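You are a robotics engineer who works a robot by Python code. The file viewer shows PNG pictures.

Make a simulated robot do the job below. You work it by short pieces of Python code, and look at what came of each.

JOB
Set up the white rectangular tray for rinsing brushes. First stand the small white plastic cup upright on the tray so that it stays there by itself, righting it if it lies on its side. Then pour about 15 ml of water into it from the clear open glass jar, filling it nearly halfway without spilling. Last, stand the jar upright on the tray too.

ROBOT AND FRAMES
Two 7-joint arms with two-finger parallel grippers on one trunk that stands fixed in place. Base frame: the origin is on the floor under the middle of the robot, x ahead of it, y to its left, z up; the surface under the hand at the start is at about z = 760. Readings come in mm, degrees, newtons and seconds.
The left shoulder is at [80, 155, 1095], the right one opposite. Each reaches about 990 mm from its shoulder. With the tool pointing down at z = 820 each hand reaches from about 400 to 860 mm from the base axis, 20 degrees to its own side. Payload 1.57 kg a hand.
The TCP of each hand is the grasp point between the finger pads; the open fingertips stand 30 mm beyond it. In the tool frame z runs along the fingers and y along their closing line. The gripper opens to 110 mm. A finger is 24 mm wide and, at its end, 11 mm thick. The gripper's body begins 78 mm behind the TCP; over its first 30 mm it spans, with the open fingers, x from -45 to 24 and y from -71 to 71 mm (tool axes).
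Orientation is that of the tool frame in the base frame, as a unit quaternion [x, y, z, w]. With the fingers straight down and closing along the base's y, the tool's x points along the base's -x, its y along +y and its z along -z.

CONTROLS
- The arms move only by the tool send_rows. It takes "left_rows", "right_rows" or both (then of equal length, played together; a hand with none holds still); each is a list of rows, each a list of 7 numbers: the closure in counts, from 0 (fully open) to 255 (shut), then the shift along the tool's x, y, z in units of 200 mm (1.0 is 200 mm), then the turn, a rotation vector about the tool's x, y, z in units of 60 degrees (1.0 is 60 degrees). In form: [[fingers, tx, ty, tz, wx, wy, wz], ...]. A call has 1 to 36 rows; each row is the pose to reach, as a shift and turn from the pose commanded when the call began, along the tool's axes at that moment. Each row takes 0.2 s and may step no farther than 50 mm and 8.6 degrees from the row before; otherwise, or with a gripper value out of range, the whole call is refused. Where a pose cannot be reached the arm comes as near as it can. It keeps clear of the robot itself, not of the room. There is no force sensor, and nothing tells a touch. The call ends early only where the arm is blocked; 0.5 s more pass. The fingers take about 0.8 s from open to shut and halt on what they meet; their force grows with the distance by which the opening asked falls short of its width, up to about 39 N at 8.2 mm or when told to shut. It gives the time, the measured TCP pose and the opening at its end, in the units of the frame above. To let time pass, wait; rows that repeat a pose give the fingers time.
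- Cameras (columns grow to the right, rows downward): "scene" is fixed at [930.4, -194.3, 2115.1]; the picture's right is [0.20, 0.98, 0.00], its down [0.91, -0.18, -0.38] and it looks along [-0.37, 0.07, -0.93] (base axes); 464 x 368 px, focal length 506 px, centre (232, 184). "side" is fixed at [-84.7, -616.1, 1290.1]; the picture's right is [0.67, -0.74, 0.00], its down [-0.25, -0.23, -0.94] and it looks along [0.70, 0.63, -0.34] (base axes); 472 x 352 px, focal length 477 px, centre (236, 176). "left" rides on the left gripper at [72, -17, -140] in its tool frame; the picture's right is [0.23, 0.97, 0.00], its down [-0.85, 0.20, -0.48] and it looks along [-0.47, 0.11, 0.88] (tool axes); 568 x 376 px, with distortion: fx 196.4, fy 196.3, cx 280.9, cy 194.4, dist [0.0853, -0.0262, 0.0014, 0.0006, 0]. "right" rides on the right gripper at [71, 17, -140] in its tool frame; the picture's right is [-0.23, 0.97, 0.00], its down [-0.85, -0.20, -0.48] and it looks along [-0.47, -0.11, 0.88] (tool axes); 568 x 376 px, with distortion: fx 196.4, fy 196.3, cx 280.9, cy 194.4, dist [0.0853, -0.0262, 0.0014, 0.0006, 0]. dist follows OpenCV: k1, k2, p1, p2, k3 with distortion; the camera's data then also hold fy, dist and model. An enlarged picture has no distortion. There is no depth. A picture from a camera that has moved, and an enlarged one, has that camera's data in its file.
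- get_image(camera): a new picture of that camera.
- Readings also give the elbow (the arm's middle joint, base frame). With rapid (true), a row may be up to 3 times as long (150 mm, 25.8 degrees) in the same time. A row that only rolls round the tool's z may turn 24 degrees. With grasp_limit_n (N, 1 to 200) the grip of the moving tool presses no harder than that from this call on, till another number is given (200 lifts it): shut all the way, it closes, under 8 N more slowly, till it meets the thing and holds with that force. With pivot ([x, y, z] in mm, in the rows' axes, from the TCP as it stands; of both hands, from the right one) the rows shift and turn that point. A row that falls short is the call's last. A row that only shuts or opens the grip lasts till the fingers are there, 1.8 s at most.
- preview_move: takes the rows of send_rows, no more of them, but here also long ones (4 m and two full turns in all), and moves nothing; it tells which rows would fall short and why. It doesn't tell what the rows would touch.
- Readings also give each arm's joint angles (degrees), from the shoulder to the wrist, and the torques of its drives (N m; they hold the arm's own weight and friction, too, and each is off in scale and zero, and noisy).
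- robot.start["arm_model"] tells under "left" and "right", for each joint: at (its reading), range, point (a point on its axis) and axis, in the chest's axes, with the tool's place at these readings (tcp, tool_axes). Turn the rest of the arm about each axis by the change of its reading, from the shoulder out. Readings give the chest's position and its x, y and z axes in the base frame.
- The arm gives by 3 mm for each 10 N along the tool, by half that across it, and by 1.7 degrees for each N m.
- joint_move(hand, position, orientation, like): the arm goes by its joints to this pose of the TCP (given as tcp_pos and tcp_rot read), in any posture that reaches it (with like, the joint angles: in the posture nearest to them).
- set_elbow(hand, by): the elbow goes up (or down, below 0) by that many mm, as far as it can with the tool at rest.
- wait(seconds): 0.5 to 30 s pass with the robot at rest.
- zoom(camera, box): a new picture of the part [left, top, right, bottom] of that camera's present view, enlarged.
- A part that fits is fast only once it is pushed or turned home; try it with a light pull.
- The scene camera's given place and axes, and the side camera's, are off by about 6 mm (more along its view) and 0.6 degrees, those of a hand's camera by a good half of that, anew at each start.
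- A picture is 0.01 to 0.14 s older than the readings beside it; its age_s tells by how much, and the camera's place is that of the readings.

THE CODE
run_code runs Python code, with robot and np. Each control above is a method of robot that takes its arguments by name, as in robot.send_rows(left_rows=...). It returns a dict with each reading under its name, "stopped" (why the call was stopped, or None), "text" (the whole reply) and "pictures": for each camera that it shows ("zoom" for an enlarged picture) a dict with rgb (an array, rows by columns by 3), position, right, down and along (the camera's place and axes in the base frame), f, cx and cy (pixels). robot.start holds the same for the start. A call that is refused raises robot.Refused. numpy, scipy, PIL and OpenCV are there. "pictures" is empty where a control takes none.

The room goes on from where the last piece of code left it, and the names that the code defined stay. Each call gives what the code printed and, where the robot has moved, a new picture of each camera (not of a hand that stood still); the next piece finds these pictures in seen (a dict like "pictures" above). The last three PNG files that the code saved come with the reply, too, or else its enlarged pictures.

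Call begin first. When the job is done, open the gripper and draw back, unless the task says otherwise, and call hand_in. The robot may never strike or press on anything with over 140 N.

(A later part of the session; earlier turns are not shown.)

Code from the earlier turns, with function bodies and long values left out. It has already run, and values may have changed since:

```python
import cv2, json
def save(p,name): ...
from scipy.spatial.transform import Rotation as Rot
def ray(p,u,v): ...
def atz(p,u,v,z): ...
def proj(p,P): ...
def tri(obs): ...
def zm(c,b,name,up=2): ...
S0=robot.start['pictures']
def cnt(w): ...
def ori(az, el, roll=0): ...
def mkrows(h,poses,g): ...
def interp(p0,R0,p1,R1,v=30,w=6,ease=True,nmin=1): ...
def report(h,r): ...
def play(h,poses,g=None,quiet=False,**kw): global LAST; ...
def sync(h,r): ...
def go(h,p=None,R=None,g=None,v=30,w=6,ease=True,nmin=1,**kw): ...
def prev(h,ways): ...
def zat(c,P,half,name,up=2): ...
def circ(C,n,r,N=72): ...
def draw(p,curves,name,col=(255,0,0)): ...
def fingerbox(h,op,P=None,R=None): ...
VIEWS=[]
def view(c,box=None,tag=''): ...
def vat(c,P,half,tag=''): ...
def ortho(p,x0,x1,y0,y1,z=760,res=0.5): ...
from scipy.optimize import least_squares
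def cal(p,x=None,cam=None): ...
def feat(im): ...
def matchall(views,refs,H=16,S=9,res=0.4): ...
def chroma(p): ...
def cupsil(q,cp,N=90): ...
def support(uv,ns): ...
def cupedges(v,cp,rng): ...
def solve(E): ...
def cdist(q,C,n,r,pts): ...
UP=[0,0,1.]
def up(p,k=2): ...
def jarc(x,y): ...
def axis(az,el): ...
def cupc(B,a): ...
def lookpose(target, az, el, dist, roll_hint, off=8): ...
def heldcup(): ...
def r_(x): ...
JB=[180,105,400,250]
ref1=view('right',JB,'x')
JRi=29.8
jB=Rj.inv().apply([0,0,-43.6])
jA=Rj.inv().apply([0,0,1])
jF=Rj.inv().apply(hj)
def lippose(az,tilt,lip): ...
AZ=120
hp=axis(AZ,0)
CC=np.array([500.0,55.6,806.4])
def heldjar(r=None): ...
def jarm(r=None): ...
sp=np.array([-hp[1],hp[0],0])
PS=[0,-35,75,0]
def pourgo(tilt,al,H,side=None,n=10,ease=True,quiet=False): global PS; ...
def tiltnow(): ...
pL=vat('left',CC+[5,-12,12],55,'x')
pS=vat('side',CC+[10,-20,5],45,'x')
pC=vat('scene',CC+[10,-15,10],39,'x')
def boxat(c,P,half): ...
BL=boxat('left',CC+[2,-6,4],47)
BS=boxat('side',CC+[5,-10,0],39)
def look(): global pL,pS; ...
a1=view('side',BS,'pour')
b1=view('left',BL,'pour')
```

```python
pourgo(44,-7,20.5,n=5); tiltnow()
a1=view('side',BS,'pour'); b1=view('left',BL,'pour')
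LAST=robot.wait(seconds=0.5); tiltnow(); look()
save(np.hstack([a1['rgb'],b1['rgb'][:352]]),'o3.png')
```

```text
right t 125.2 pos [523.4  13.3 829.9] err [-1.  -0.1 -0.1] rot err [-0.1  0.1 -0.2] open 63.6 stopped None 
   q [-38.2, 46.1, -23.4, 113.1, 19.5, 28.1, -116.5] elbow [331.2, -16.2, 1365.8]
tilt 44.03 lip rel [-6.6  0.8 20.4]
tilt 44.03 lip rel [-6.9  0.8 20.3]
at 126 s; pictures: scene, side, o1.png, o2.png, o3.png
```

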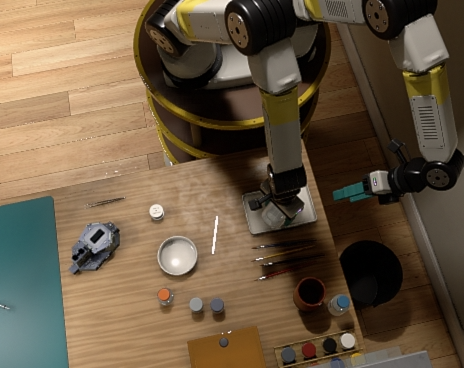

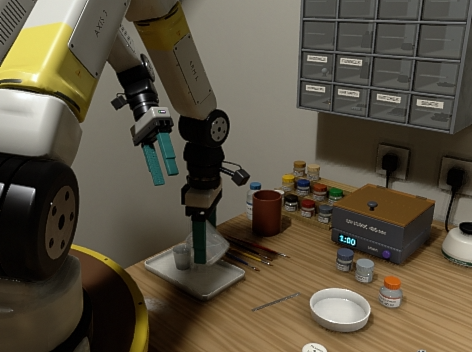

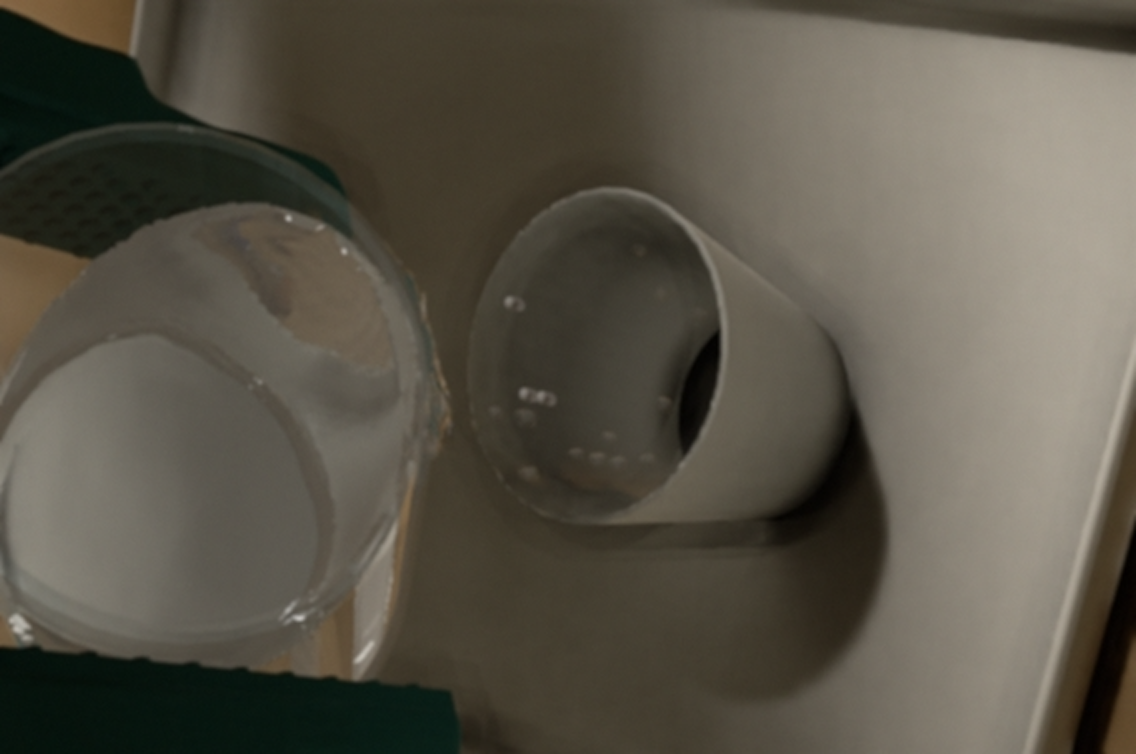

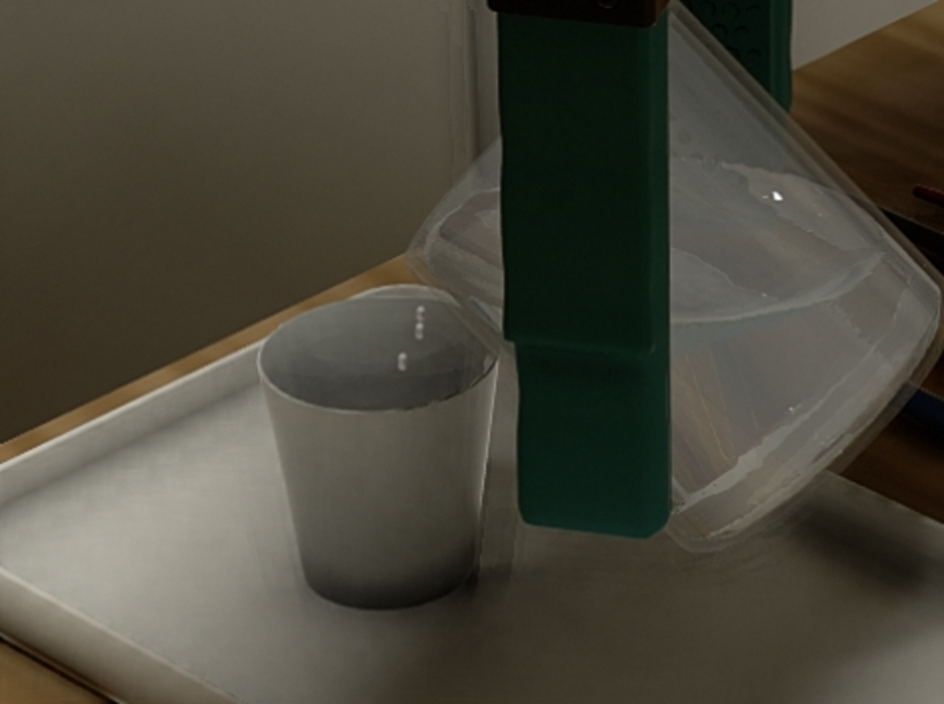

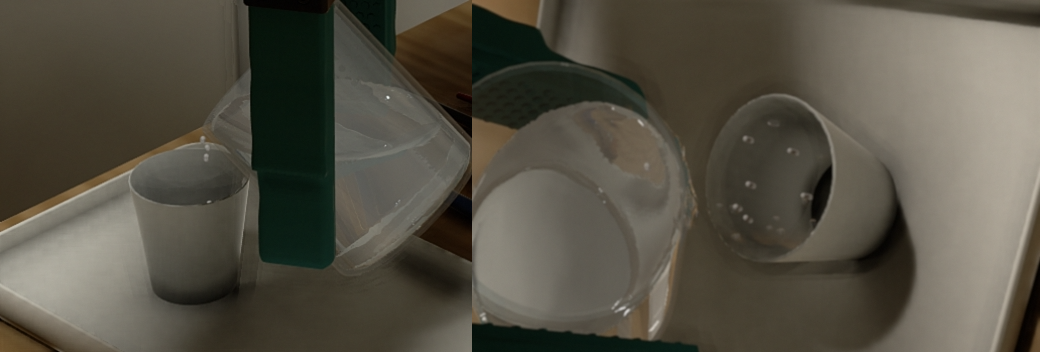

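```python
pourgo(46,-4.5,20.5,n=6); tiltnow()
a1=view('side',BS,'pour'); b1=view('left',BL,'pour')
LAST=robot.wait(seconds=2.0); tiltnow(); look()
save(np.hstack([a1['rgb'],b1['rgb'][:352]]),'o3.png')
```

```text
right t 127.9 pos [522.9  17.1 831.9] err [-0.2  1.5  0.5] rot err [ 0.1  0.  -0.1] open 63.6 stopped None 
   q [-40.8, 46.5, -25.0, 113.7, 18.8, 27.2, -114.6] elbow [325.0, -6.8, 1366.3]
tilt 45.92 lip rel [-3.1 -0.7 21. ]
tilt 45.92 lip rel [-3.1 -0.7 21. ]
at 133 s; pictures: scene, side, o1.png, o2.png, o3.png
```

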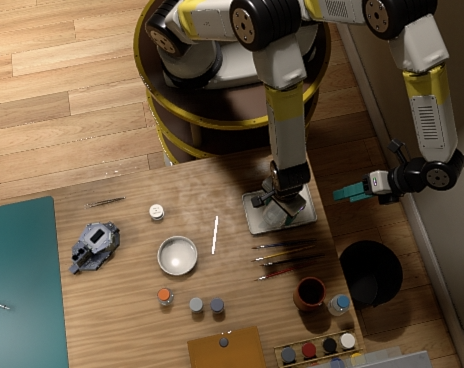

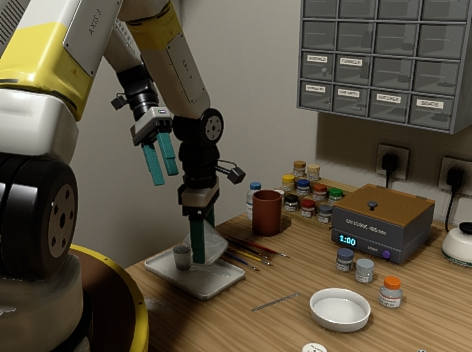

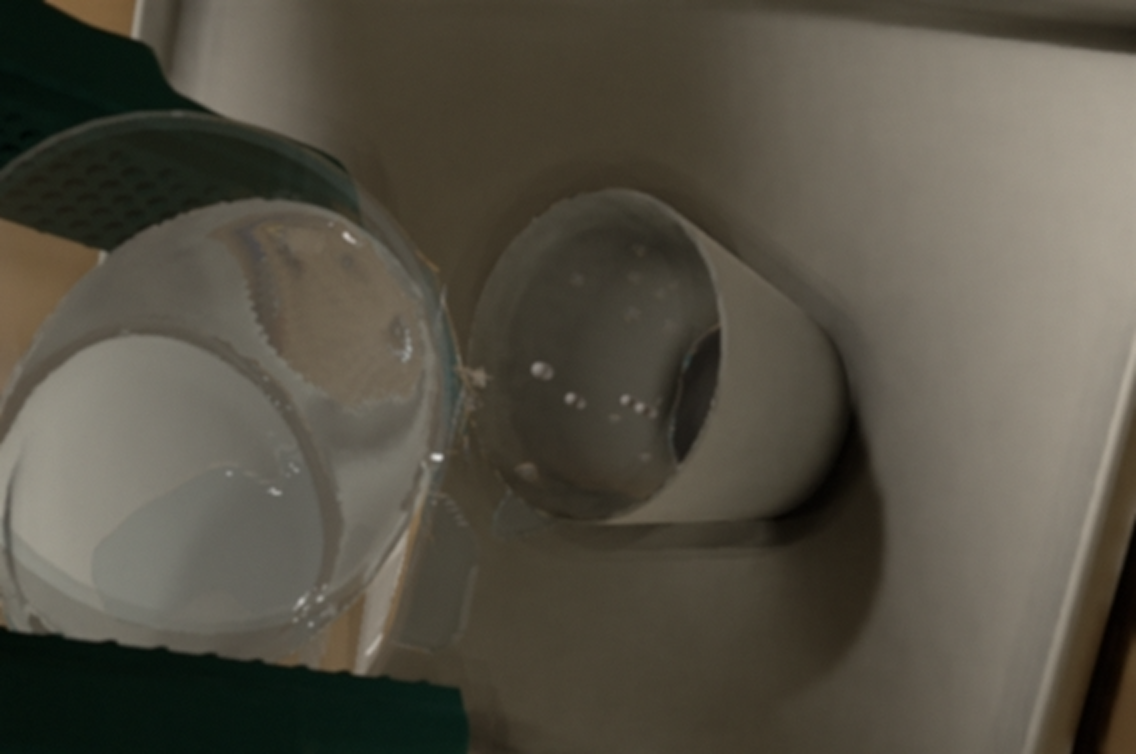

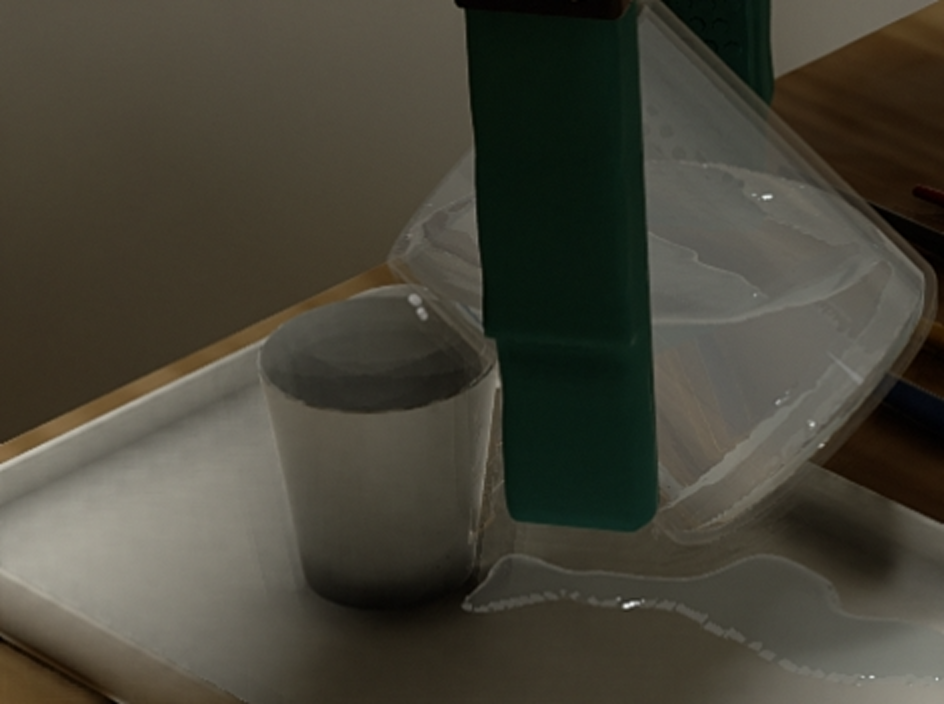

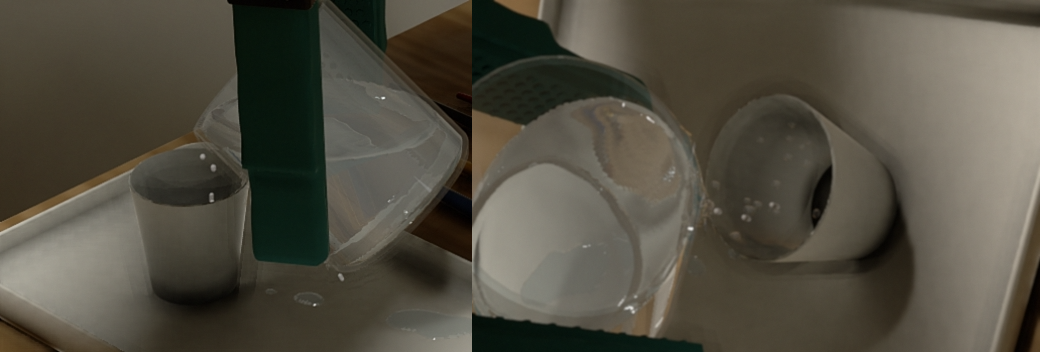

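```python
pourgo(36,-7,27,n=3,ease=False); LAST=robot.wait(seconds=2.0); tiltnow(); look()
p=vat('side',[505,10,765],60,'x'); save(up(p),'o3.png')
```

```text
right t 138.6 pos [523.9  14.4 830.9] err [-0.5  1.1  0.3] rot err [-0.1 -0.1  0.1] open 63.6 stopped None 
   q [-29.6, 45.1, -17.5, 111.9, 24.2, 31.2, -124.6] elbow [350.3, -59.0, 1362.8]
tilt 36.11 lip rel [-6.   0.1 27. ]
at 141 s; pictures: scene, right, side, o1.png, o2.png, o3.png
```

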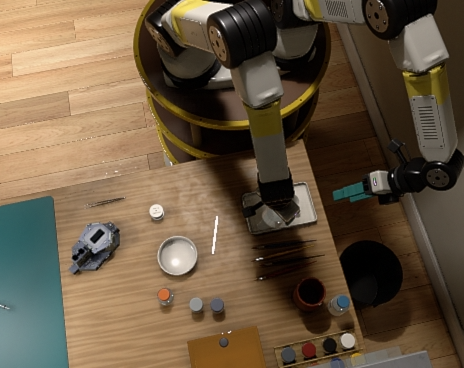

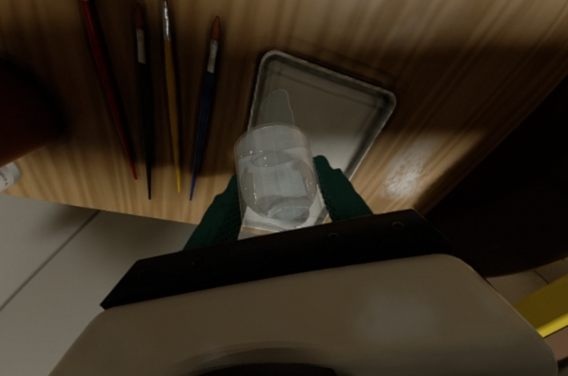

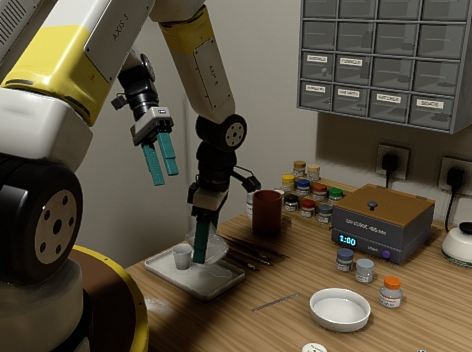

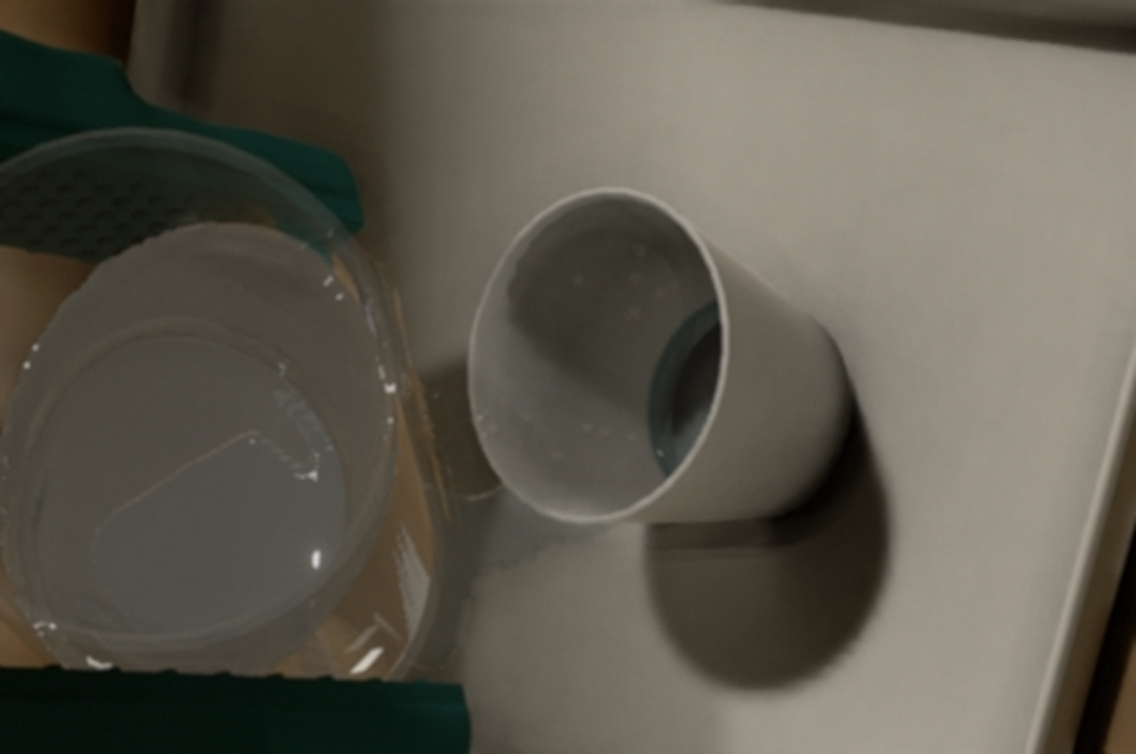

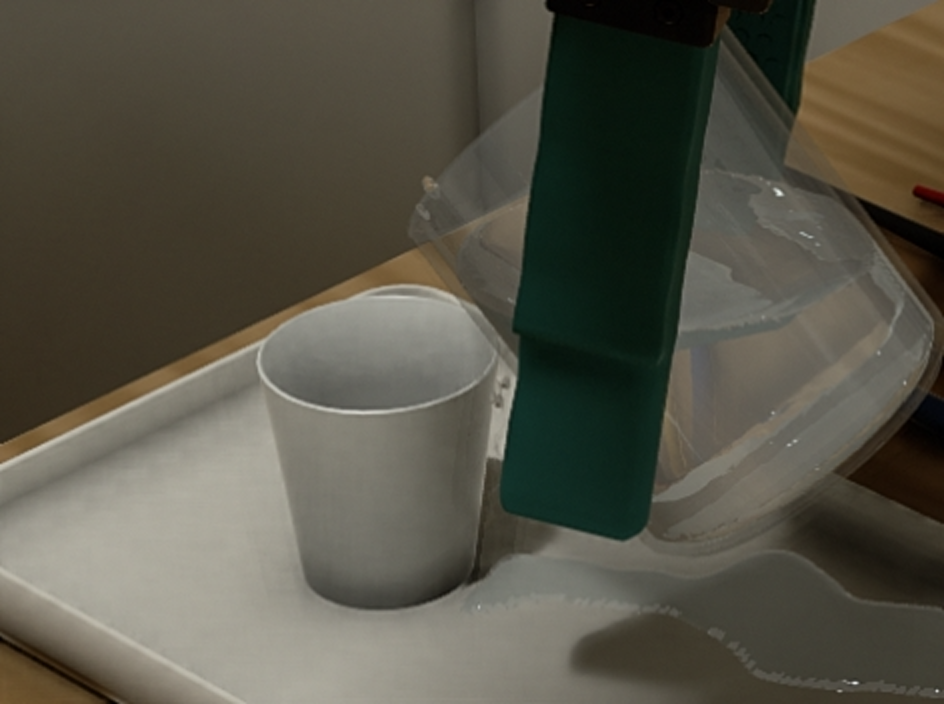

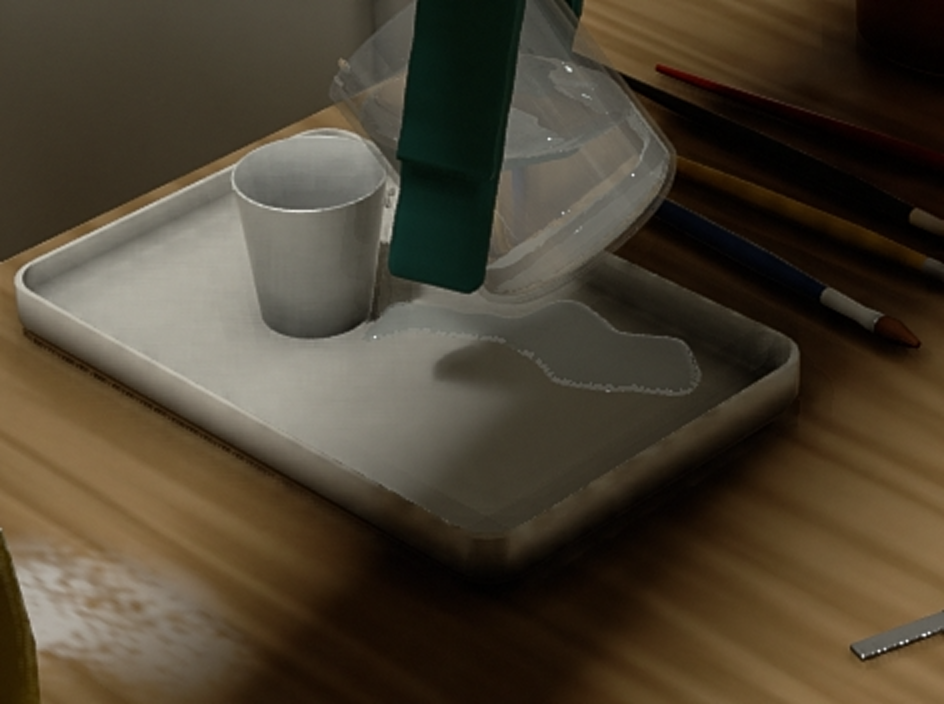

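```python
pv=[v for v in VIEWS if v['tag']=='pour']
print([(i,v['cam']) for i,v in enumerate(pv)])
sv=[v for v in pv if v['cam']=='side']; lv=[v for v in pv if v['cam']=='left']
def crop(v,x0,y0,x1,y1,k=4,g=2.0):
    im=v['rgb'][y0:y1,x0:x1].astype(np.float32); im=np.clip(im*g,0,255).astype(np.uint8)
    return cv2.resize(im,None,fx=k,fy=k,interpolation=cv2.INTER_CUBIC)
save(np.vstack([np.hstack([crop(sv[i],170,105,290,225) for i in (2,3,4)]),np.hstack([crop(sv[i],170,105,290,225) for i in (5,6,7)])]),'o1.png')
save(np.vstack([np.hstack([crop(lv[i],180,110,380,290,k=2.5) for i in (2,3,4)]),np.hstack([crop(lv[i],180,110,380,290,k=2.5) for i in (5,6,7)])]),'o2.png')
save(np.vstack([np.hstack([crop(sv[i],210,200,472,352,k=2.5,g=2.2) for i in (4,5)]),np.hstack([crop(sv[i],210,200,472,352,k=2.5,g=2.2) for i in (6,7)])]),'o3.png')
q=cal(sv[5])
for uv in [(272,291),(308,298),(415,322)]:
    P=atz(q,*uv,764.5)-CC; print(P@hp,P@sp)
q=up(cal(VIEWS[-1])); poly=np.array([atz(q,u,v,765.5) for u,v in [(365,335),(385,312),(405,302),(450,310),(520,310),(560,300),(585,305),(620,332),(680,337),(700,370),(690,392),(640,392),(555,382),(525,350),(490,337),(430,330),(395,338)]])
print(poly[:,:2].min(0),poly[:,:2].max(0),cv2.contourArea(poly[:,:2].astype(np.float32)))
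```

```text
[(0, 'left'), (1, 'side'), (2, 'side'), (3, 'left'), (4, 'left'), (5, 'side'), (6, 'side'), (7, 'left'), (8, 'left'), (9, 'side'), (10, 'side'), (11, 'left'), (12, 'left'), (13, 'side'), (14, 'left'), (15, 'side')]
-27.38135693616872 1.277322431729102
-40.89895868221392 3.214626964783499
-80.86673459247869 10.85090144229399
[497.3 -48.6] [552.2  39.7] 1983.2199060846979
at 141 s; pictures: o1.png, o2.png, o3.png
```

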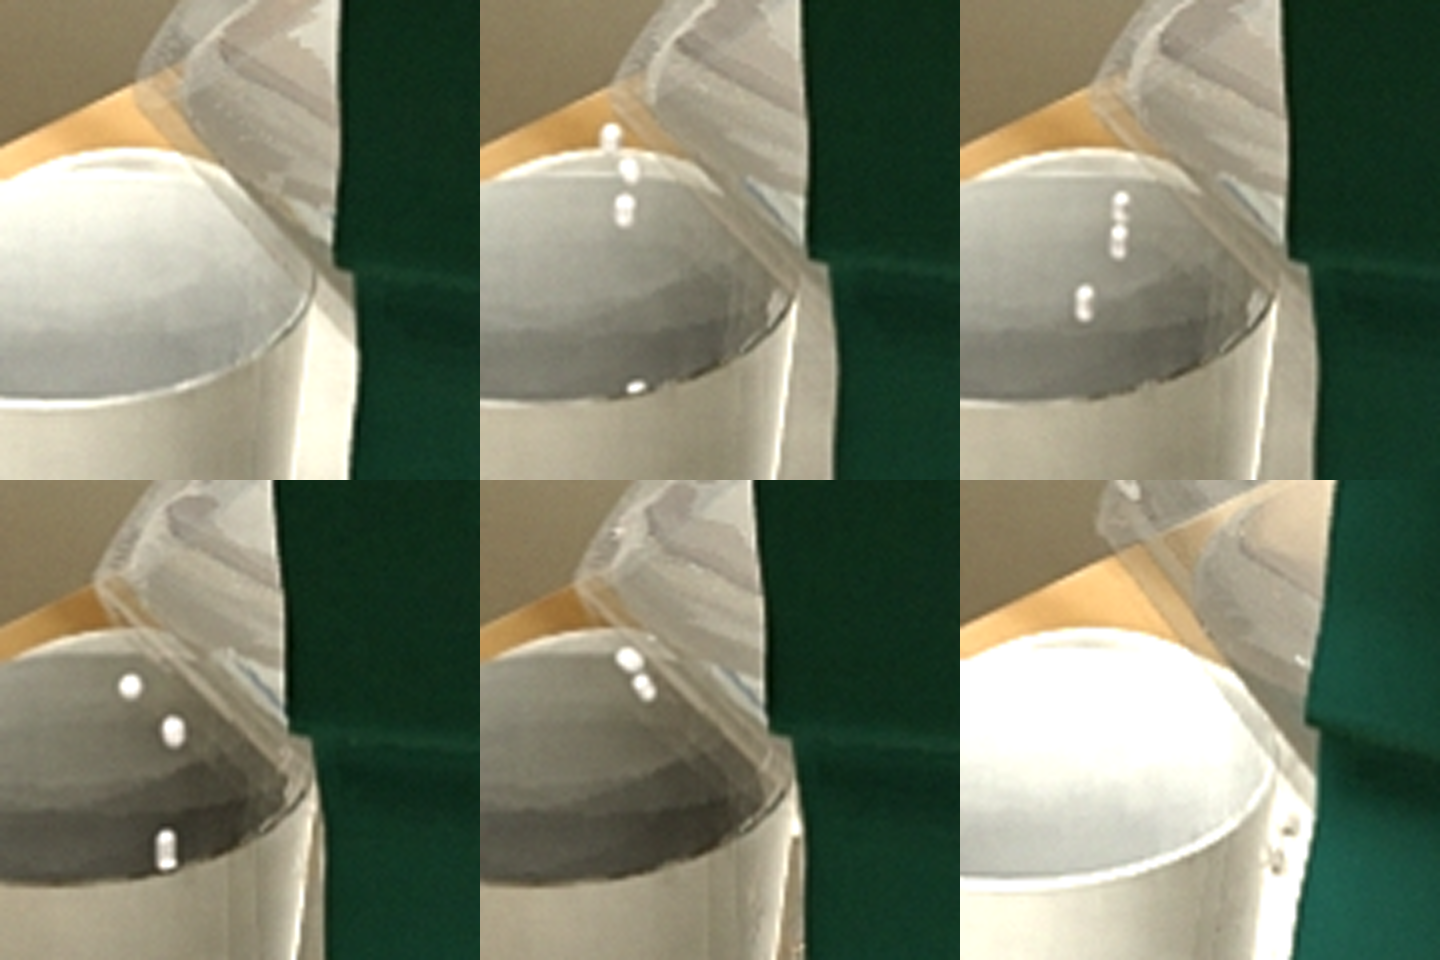

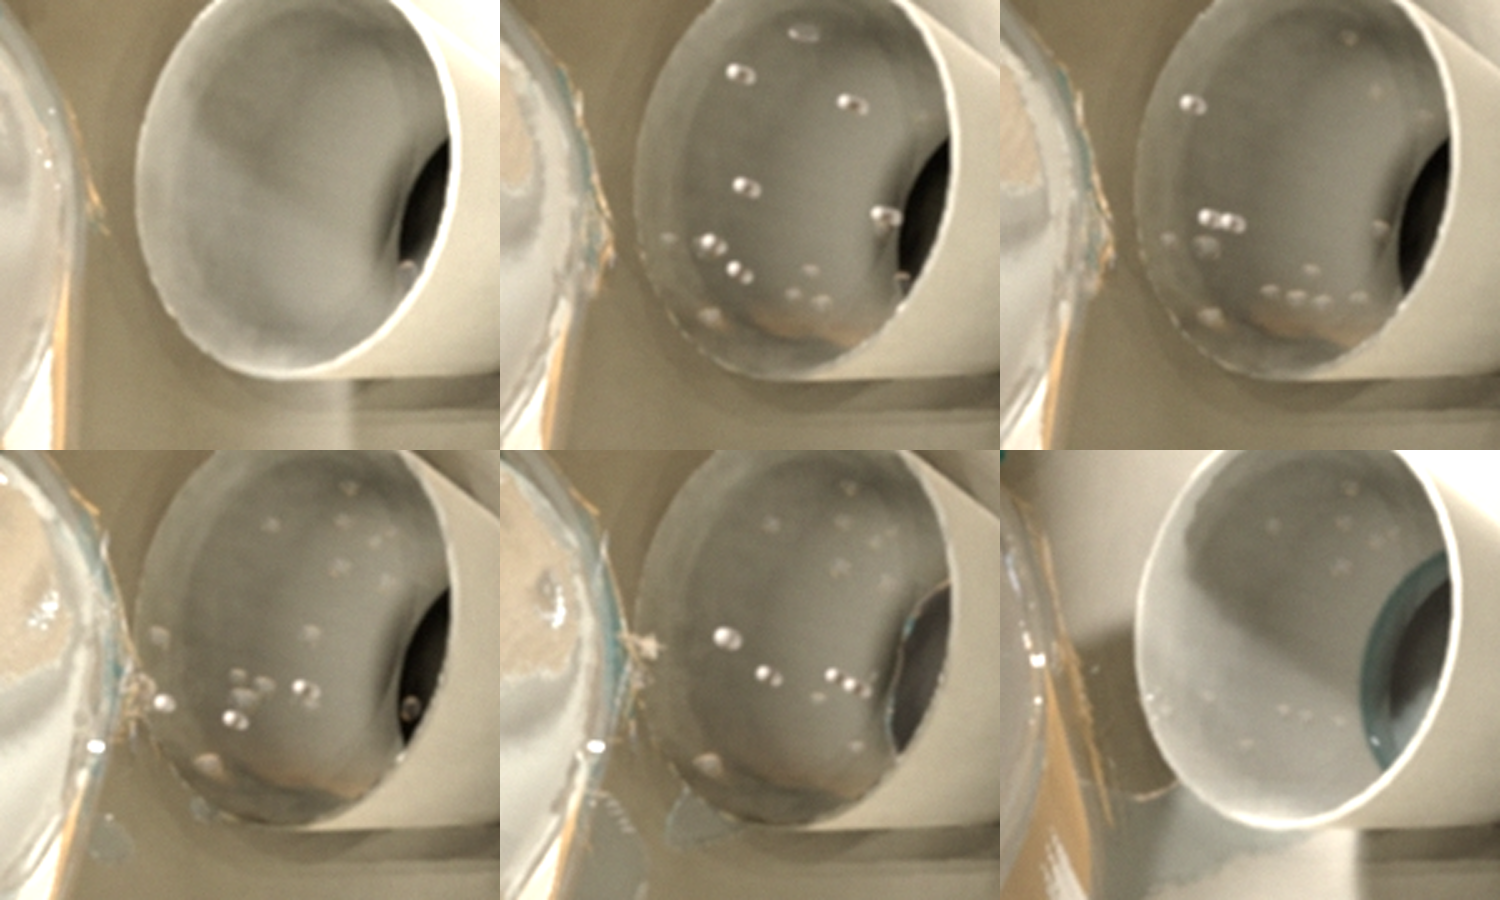

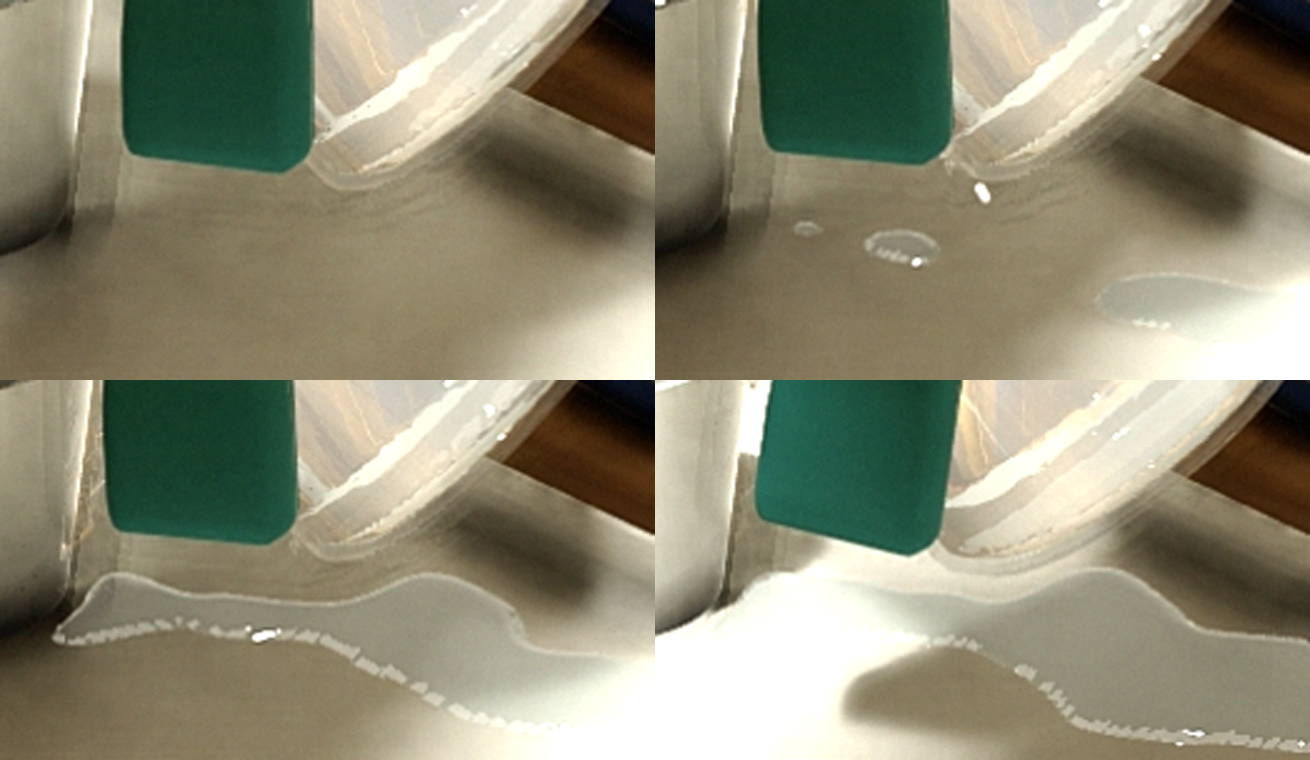

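```python
pourgo(0,-35,70,n=20); LAST=robot.wait(seconds=4); tiltnow()
ref3=view('right',JB,'x'); look()
save(np.clip(np.hstack([cv2.resize(v['rgb'][30:350,120:400],None,fx=2.5,fy=2.5,interpolation=cv2.INTER_CUBIC) for v in (ref1,ref3)])*1.7,0,255).astype(np.uint8),'o3.png')
p=vat('side',[520,10,810],60,'x'); save(up(p),'o2.png')
```

```text
right t 145.1 pos [535.   -3.1 848.5] err [ 1.4 -0.5 -1.1] rot err [0.  0.1 0.1] open 63.6 stopped None 
   q [1.0, 51.8, 0.2, 98.7, 34.4, 59.0, -145.1] elbow [409.3, -196.6, 1305.5]
tilt 0.14 lip rel [-36.2  -0.8  69.3]
at 149 s; pictures: scene, right, side, o1.png, o3.png, o2.png
```

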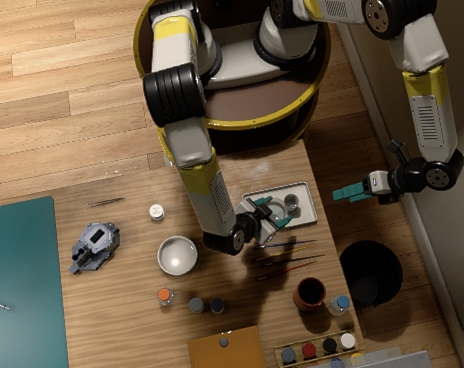

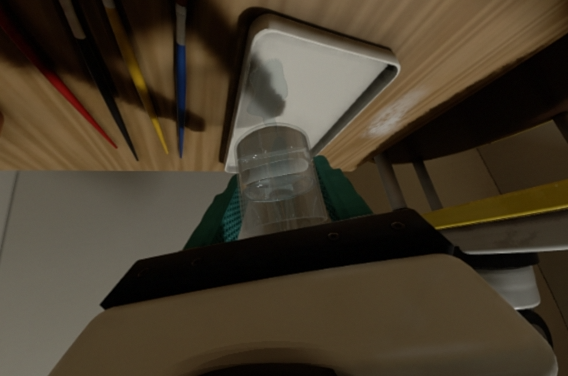

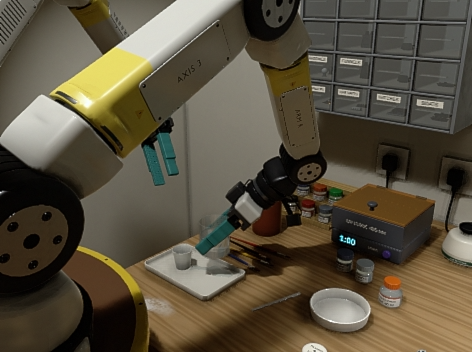

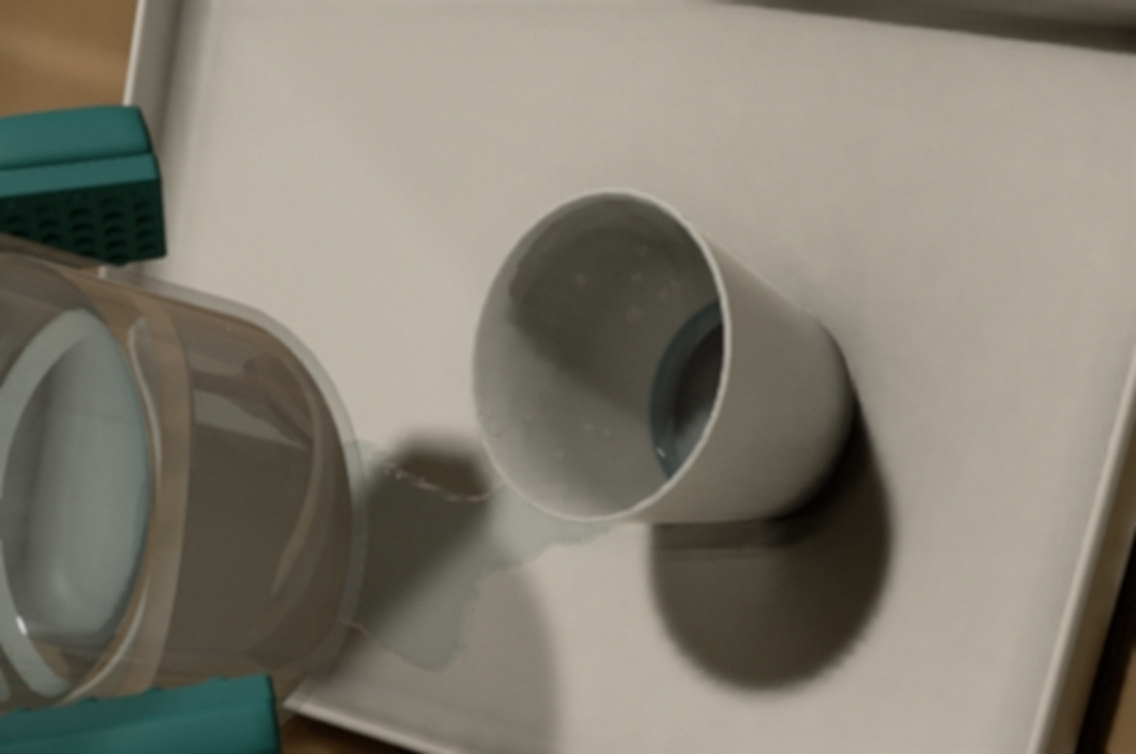

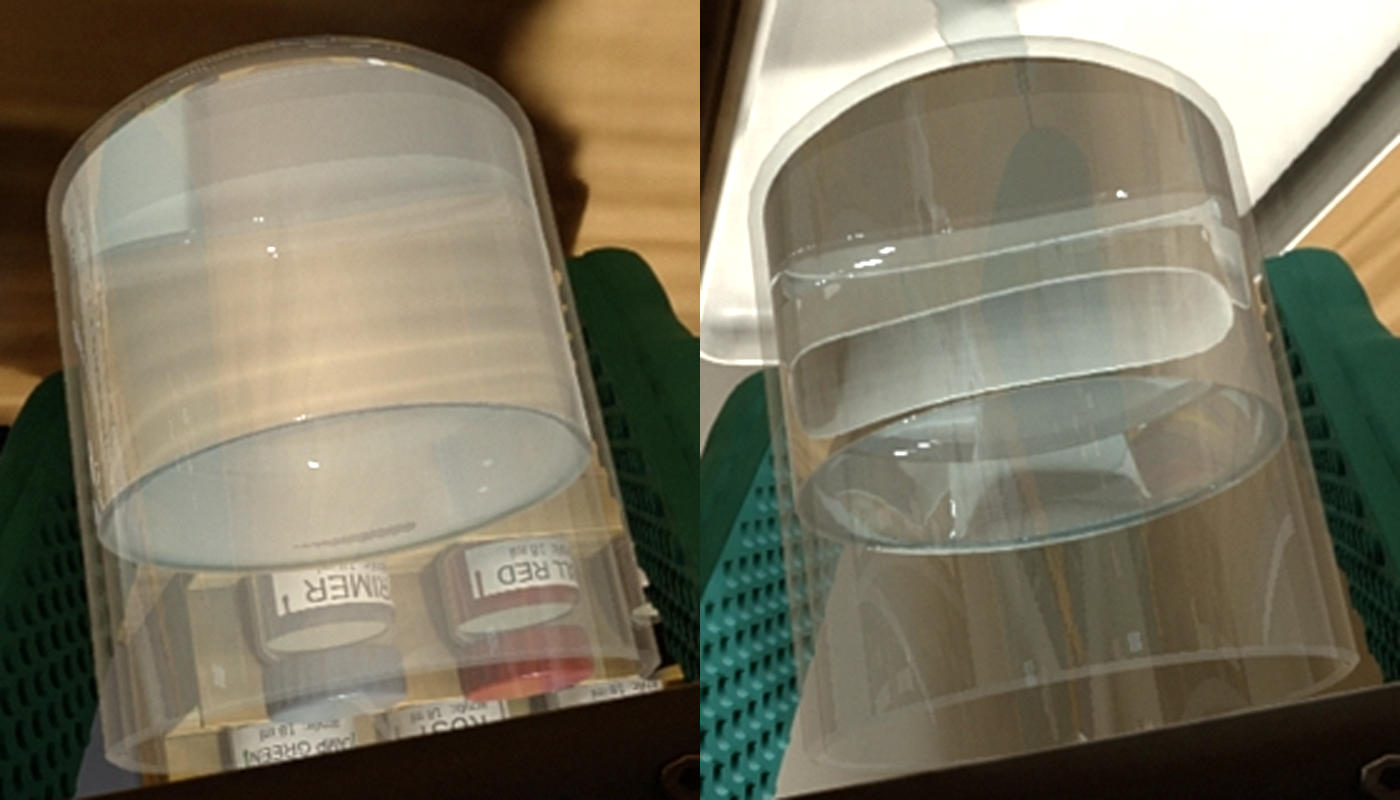

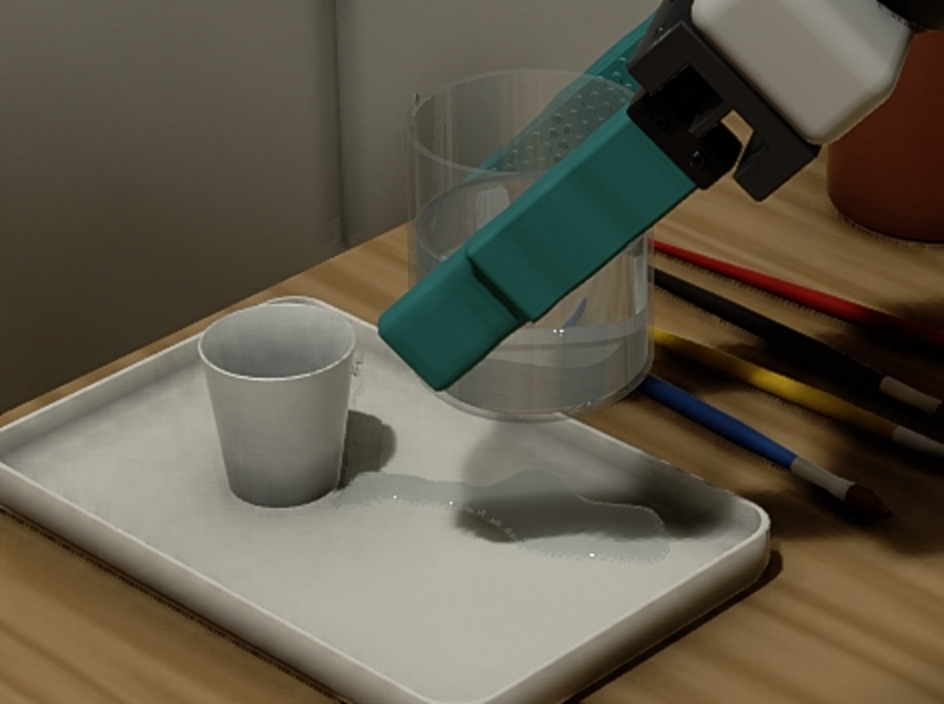

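```python
def toolcam(v):
    # hand camera in the tool frame (no pose noise)
    q=dict(v); q['position']=np.array([71,17,-140.]); 
    Rs=Rot.from_quat(robot.start['right_tcp_rot']).inv(); s=S0['right']
    q['right'],q['down'],q['along']=[Rs.apply(s[k]) for k in ('right','down','along')]
    return cal(q)
def jarlevel(v,pts):
    q=toolcam(v); pts=np.array(pts,float)
    s=least_squares(lambda x:cdist(q,jB+jA*x[0]+jF*x[1]+np.cross(jA,jF)*x[2],jA,JRi,pts),[43,0,0]); return s.x,s.fun
cv=lambda pts,ox:[((u-ox)/2.5+120,v/2.5+30) for u,v in pts]
np.set_printoptions(precision=2,suppress=True)
print(jarlevel(ref1,cv([(98,538),(592,450),(300,418),(450,402),(230,570),(400,550),(180,465)],0)))
print(jarlevel(ref3,cv([(797,515),(1286,425),(1000,395),(1140,378),(930,553),(1100,532),(880,440)],700)))
q=up(cal(pL))
s=least_squares(lambda x:cdist(q,[x[0],x[1],806.4],UP,x[2],[(472,375),(731,330),(608,187),(590,523),(520,232),(690,226),(690,465),(500,480)]),[500,55,20.8]); print(s.x,s.fun); cL=s.x
def rin(z): return cL[2]-1.0-(806.4-z)*0.15
def cuplevel(q,pts):
    s=least_squares(lambda x:cdist(q,[cL[0],cL[1],x[0]],UP,rin(x[0]),pts),[775]); return s.x[0],s.fun
zb,f=cuplevel(q,[(680,410),(690,365),(712,337)]); print('bottom',zb,f)
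zw,f=cuplevel(q,[(650,410),(665,350),(700,310),(660,462)]); print('water',zw,f)
def vol(z,zb=765.6): 
    r0,r1=rin(zb),rin(z); return np.pi*(z-zb)/3*(r0*r0+r0*r1+r1*r1)/1000
print(vol(zw),vol(zw,zb),[(z,round(vol(z),1)) for z in (775,780,783,785,786,787,790,806.4)])
```

```text
(array([46.79, -1.78, -0.59]), array([ 0.26,  0.01,  0.36,  0.11, -0.26, -0.19, -0.77]))
(array([43.95, -0.98, -0.62]), array([ 0.21, -0.03,  0.21,  0.25, -0.12, -0.17, -0.66]))
[500.02  56.36  20.8 ] [-0.39  0.14  0.12 -0.11  0.17 -0.25  0.02  0.28]
bottom 765.8949739378961 [-0.17  0.23 -0.06]
water 772.0987811277143 [-0.05  0.09  0.06 -0.11]
4.097293903204998 3.9234078823300975 [(775, np.float64(6.1)), (780, np.float64(9.9)), (783, np.float64(12.3)), (785, np.float64(14.0)), (786, np.float64(14.9)), (787, np.float64(15.8)), (790, np.float64(18.5)), (806.4, np.float64(36.3))]
at 149 s; pictures: none, as the robot has not moved
```

```python
np.set_printoptions(precision=1,suppress=True)
K=CC-hp*20.3
pl,Rl=lookpose(K+[0,0,0],88,39.5,280,[-1,0,0]); print(pl)
go('left',pl,Rl,g=cnt(60),v=20); robot.wait(seconds=1)
def wall(th,s,g):
    t=np.radians(th); return -20.3+s*np.sin(t)-g*np.cos(t), s*np.cos(t)+g*np.sin(t)
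pourgo(33,-13,35,n=20)
al,H=wall(41,22,5); print(al,H)
pourgo(41,al,H,n=14); LAST=robot.wait(seconds=2); tiltnow()
BL=boxat('left',K+[0,0,-6],47); look()
draw(up(cal(pL)),jarm()+[circ(CC,UP,20.8)],'o3')
```

```text
[565.5 149.  875.9]
left t 150.8 pos [566.  150.3 876.5] err [0.5 1.3 0.6] rot err [ 0.1 -0.1 -0.2] open 59.4 stopped None 
   q [14.6, 49.5, -7.4, 95.2, 41.9, 70.1, -51.7] elbow [388.8, 276.4, 1304.4]
right t 155.9 pos [528.    9.1 837. ] err [0.7 0.8 0.5] rot err [0.  0.1 0. ] open 63.6 stopped None 
   q [-25.0, 44.3, -14.4, 111.0, 23.5, 33.4, -126.1] elbow [357.0, -79.0, 1365.3]
-9.6402492633227 19.88390590985352
right t 159.3 pos [525.2  12.3 827.8] err [-0.6  1.3  0.6] rot err [ 0.2 -0.2  0.1] open 63.6 stopped None 
   q [-33.4, 45.6, -19.8, 112.9, 20.1, 28.1, -119.3] elbow [343.6, -39.7, 1366.6]
tilt 40.88 lip rel [-8.2 -0.1 20.5]
at 162 s; pictures: scene, right, left, side, o1.png, o2.png, o3.png
```

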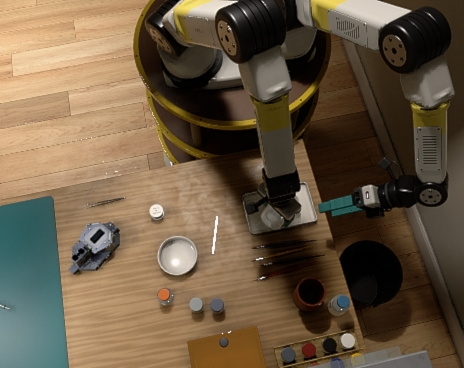

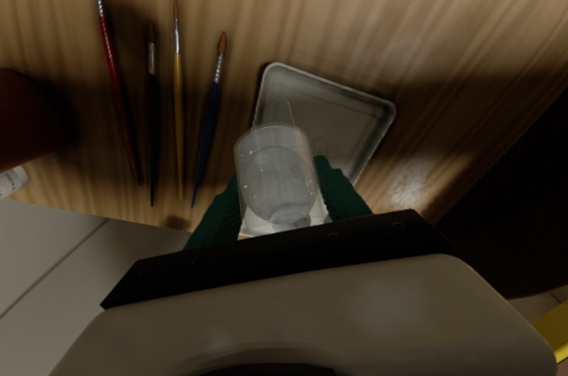

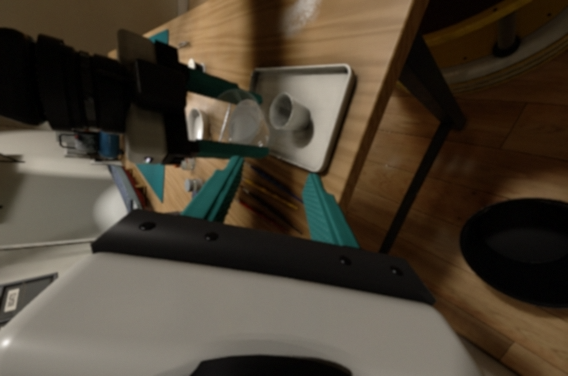

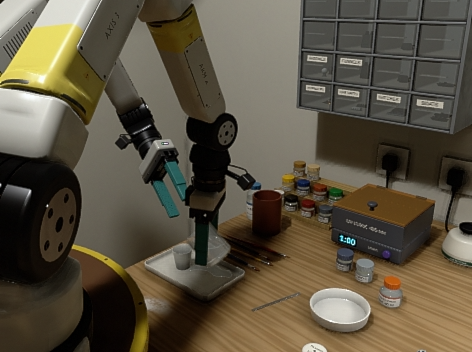

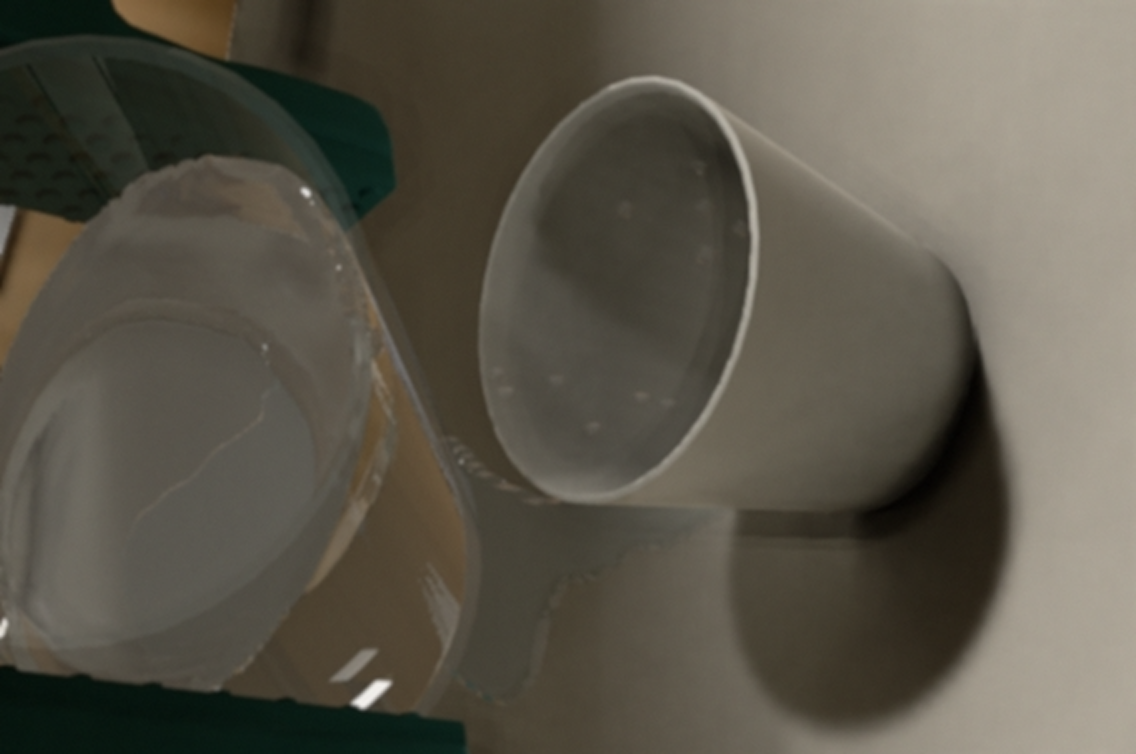

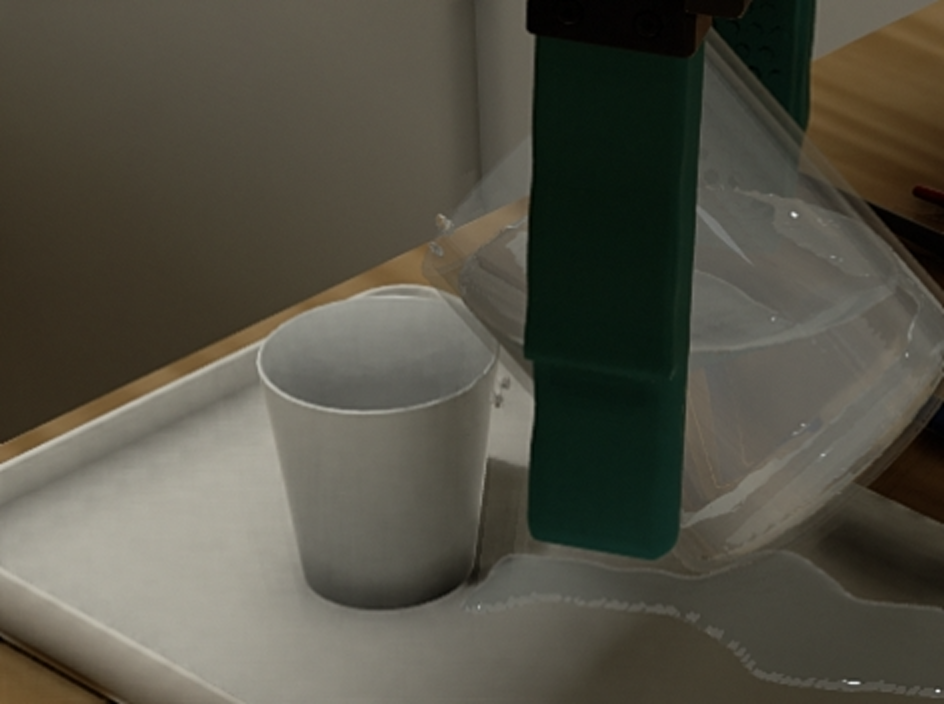

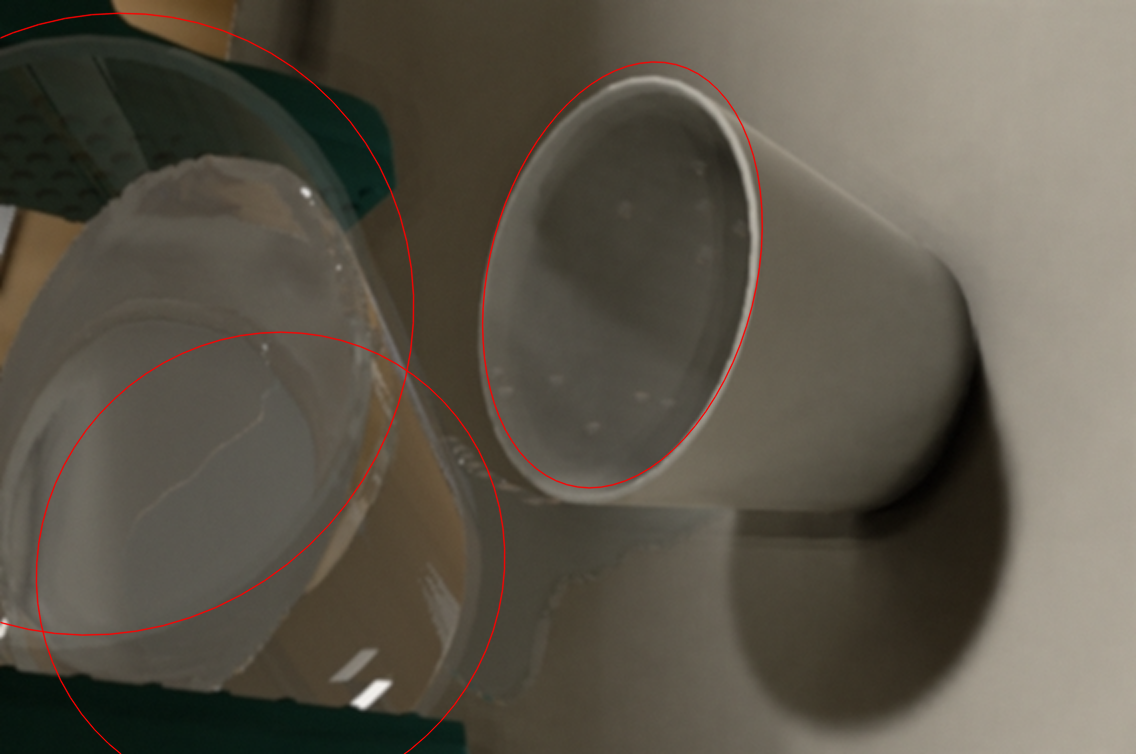

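```python
baseL,baseS=pL,pS
def look2(extra=None):
    global pL,pS
    pL=view('left',BL,'pour'); pS=view('side',BS,'pour')
    save(np.clip(up(pL)['rgb']*1.6,0,255).astype(np.uint8),'o1.png'); save(np.clip(up(pS)['rgb']*1.6,0,255).astype(np.uint8),'o2.png')
al,H=wall(44,22,0.8); pourgo(44,al,H,n=12); LAST=robot.wait(seconds=2); tiltnow(); print(al,H); look2()
```

```text
right t 164.0 pos [524.   14.7 826.3] err [0.3 0.1 0.4] rot err [ 0.2  0.  -0. ] open 63.6 stopped None 
   q [-37.1, 46.4, -22.1, 113.2, 18.9, 27.2, -116.3] elbow [335.1, -20.0, 1365.9]
tilt 43.76 lip rel [-5.7 -0.2 16.9]
-5.592987690172982 16.381202303817524
at 166 s; pictures: scene, right, side, o1.png, o2.png
```

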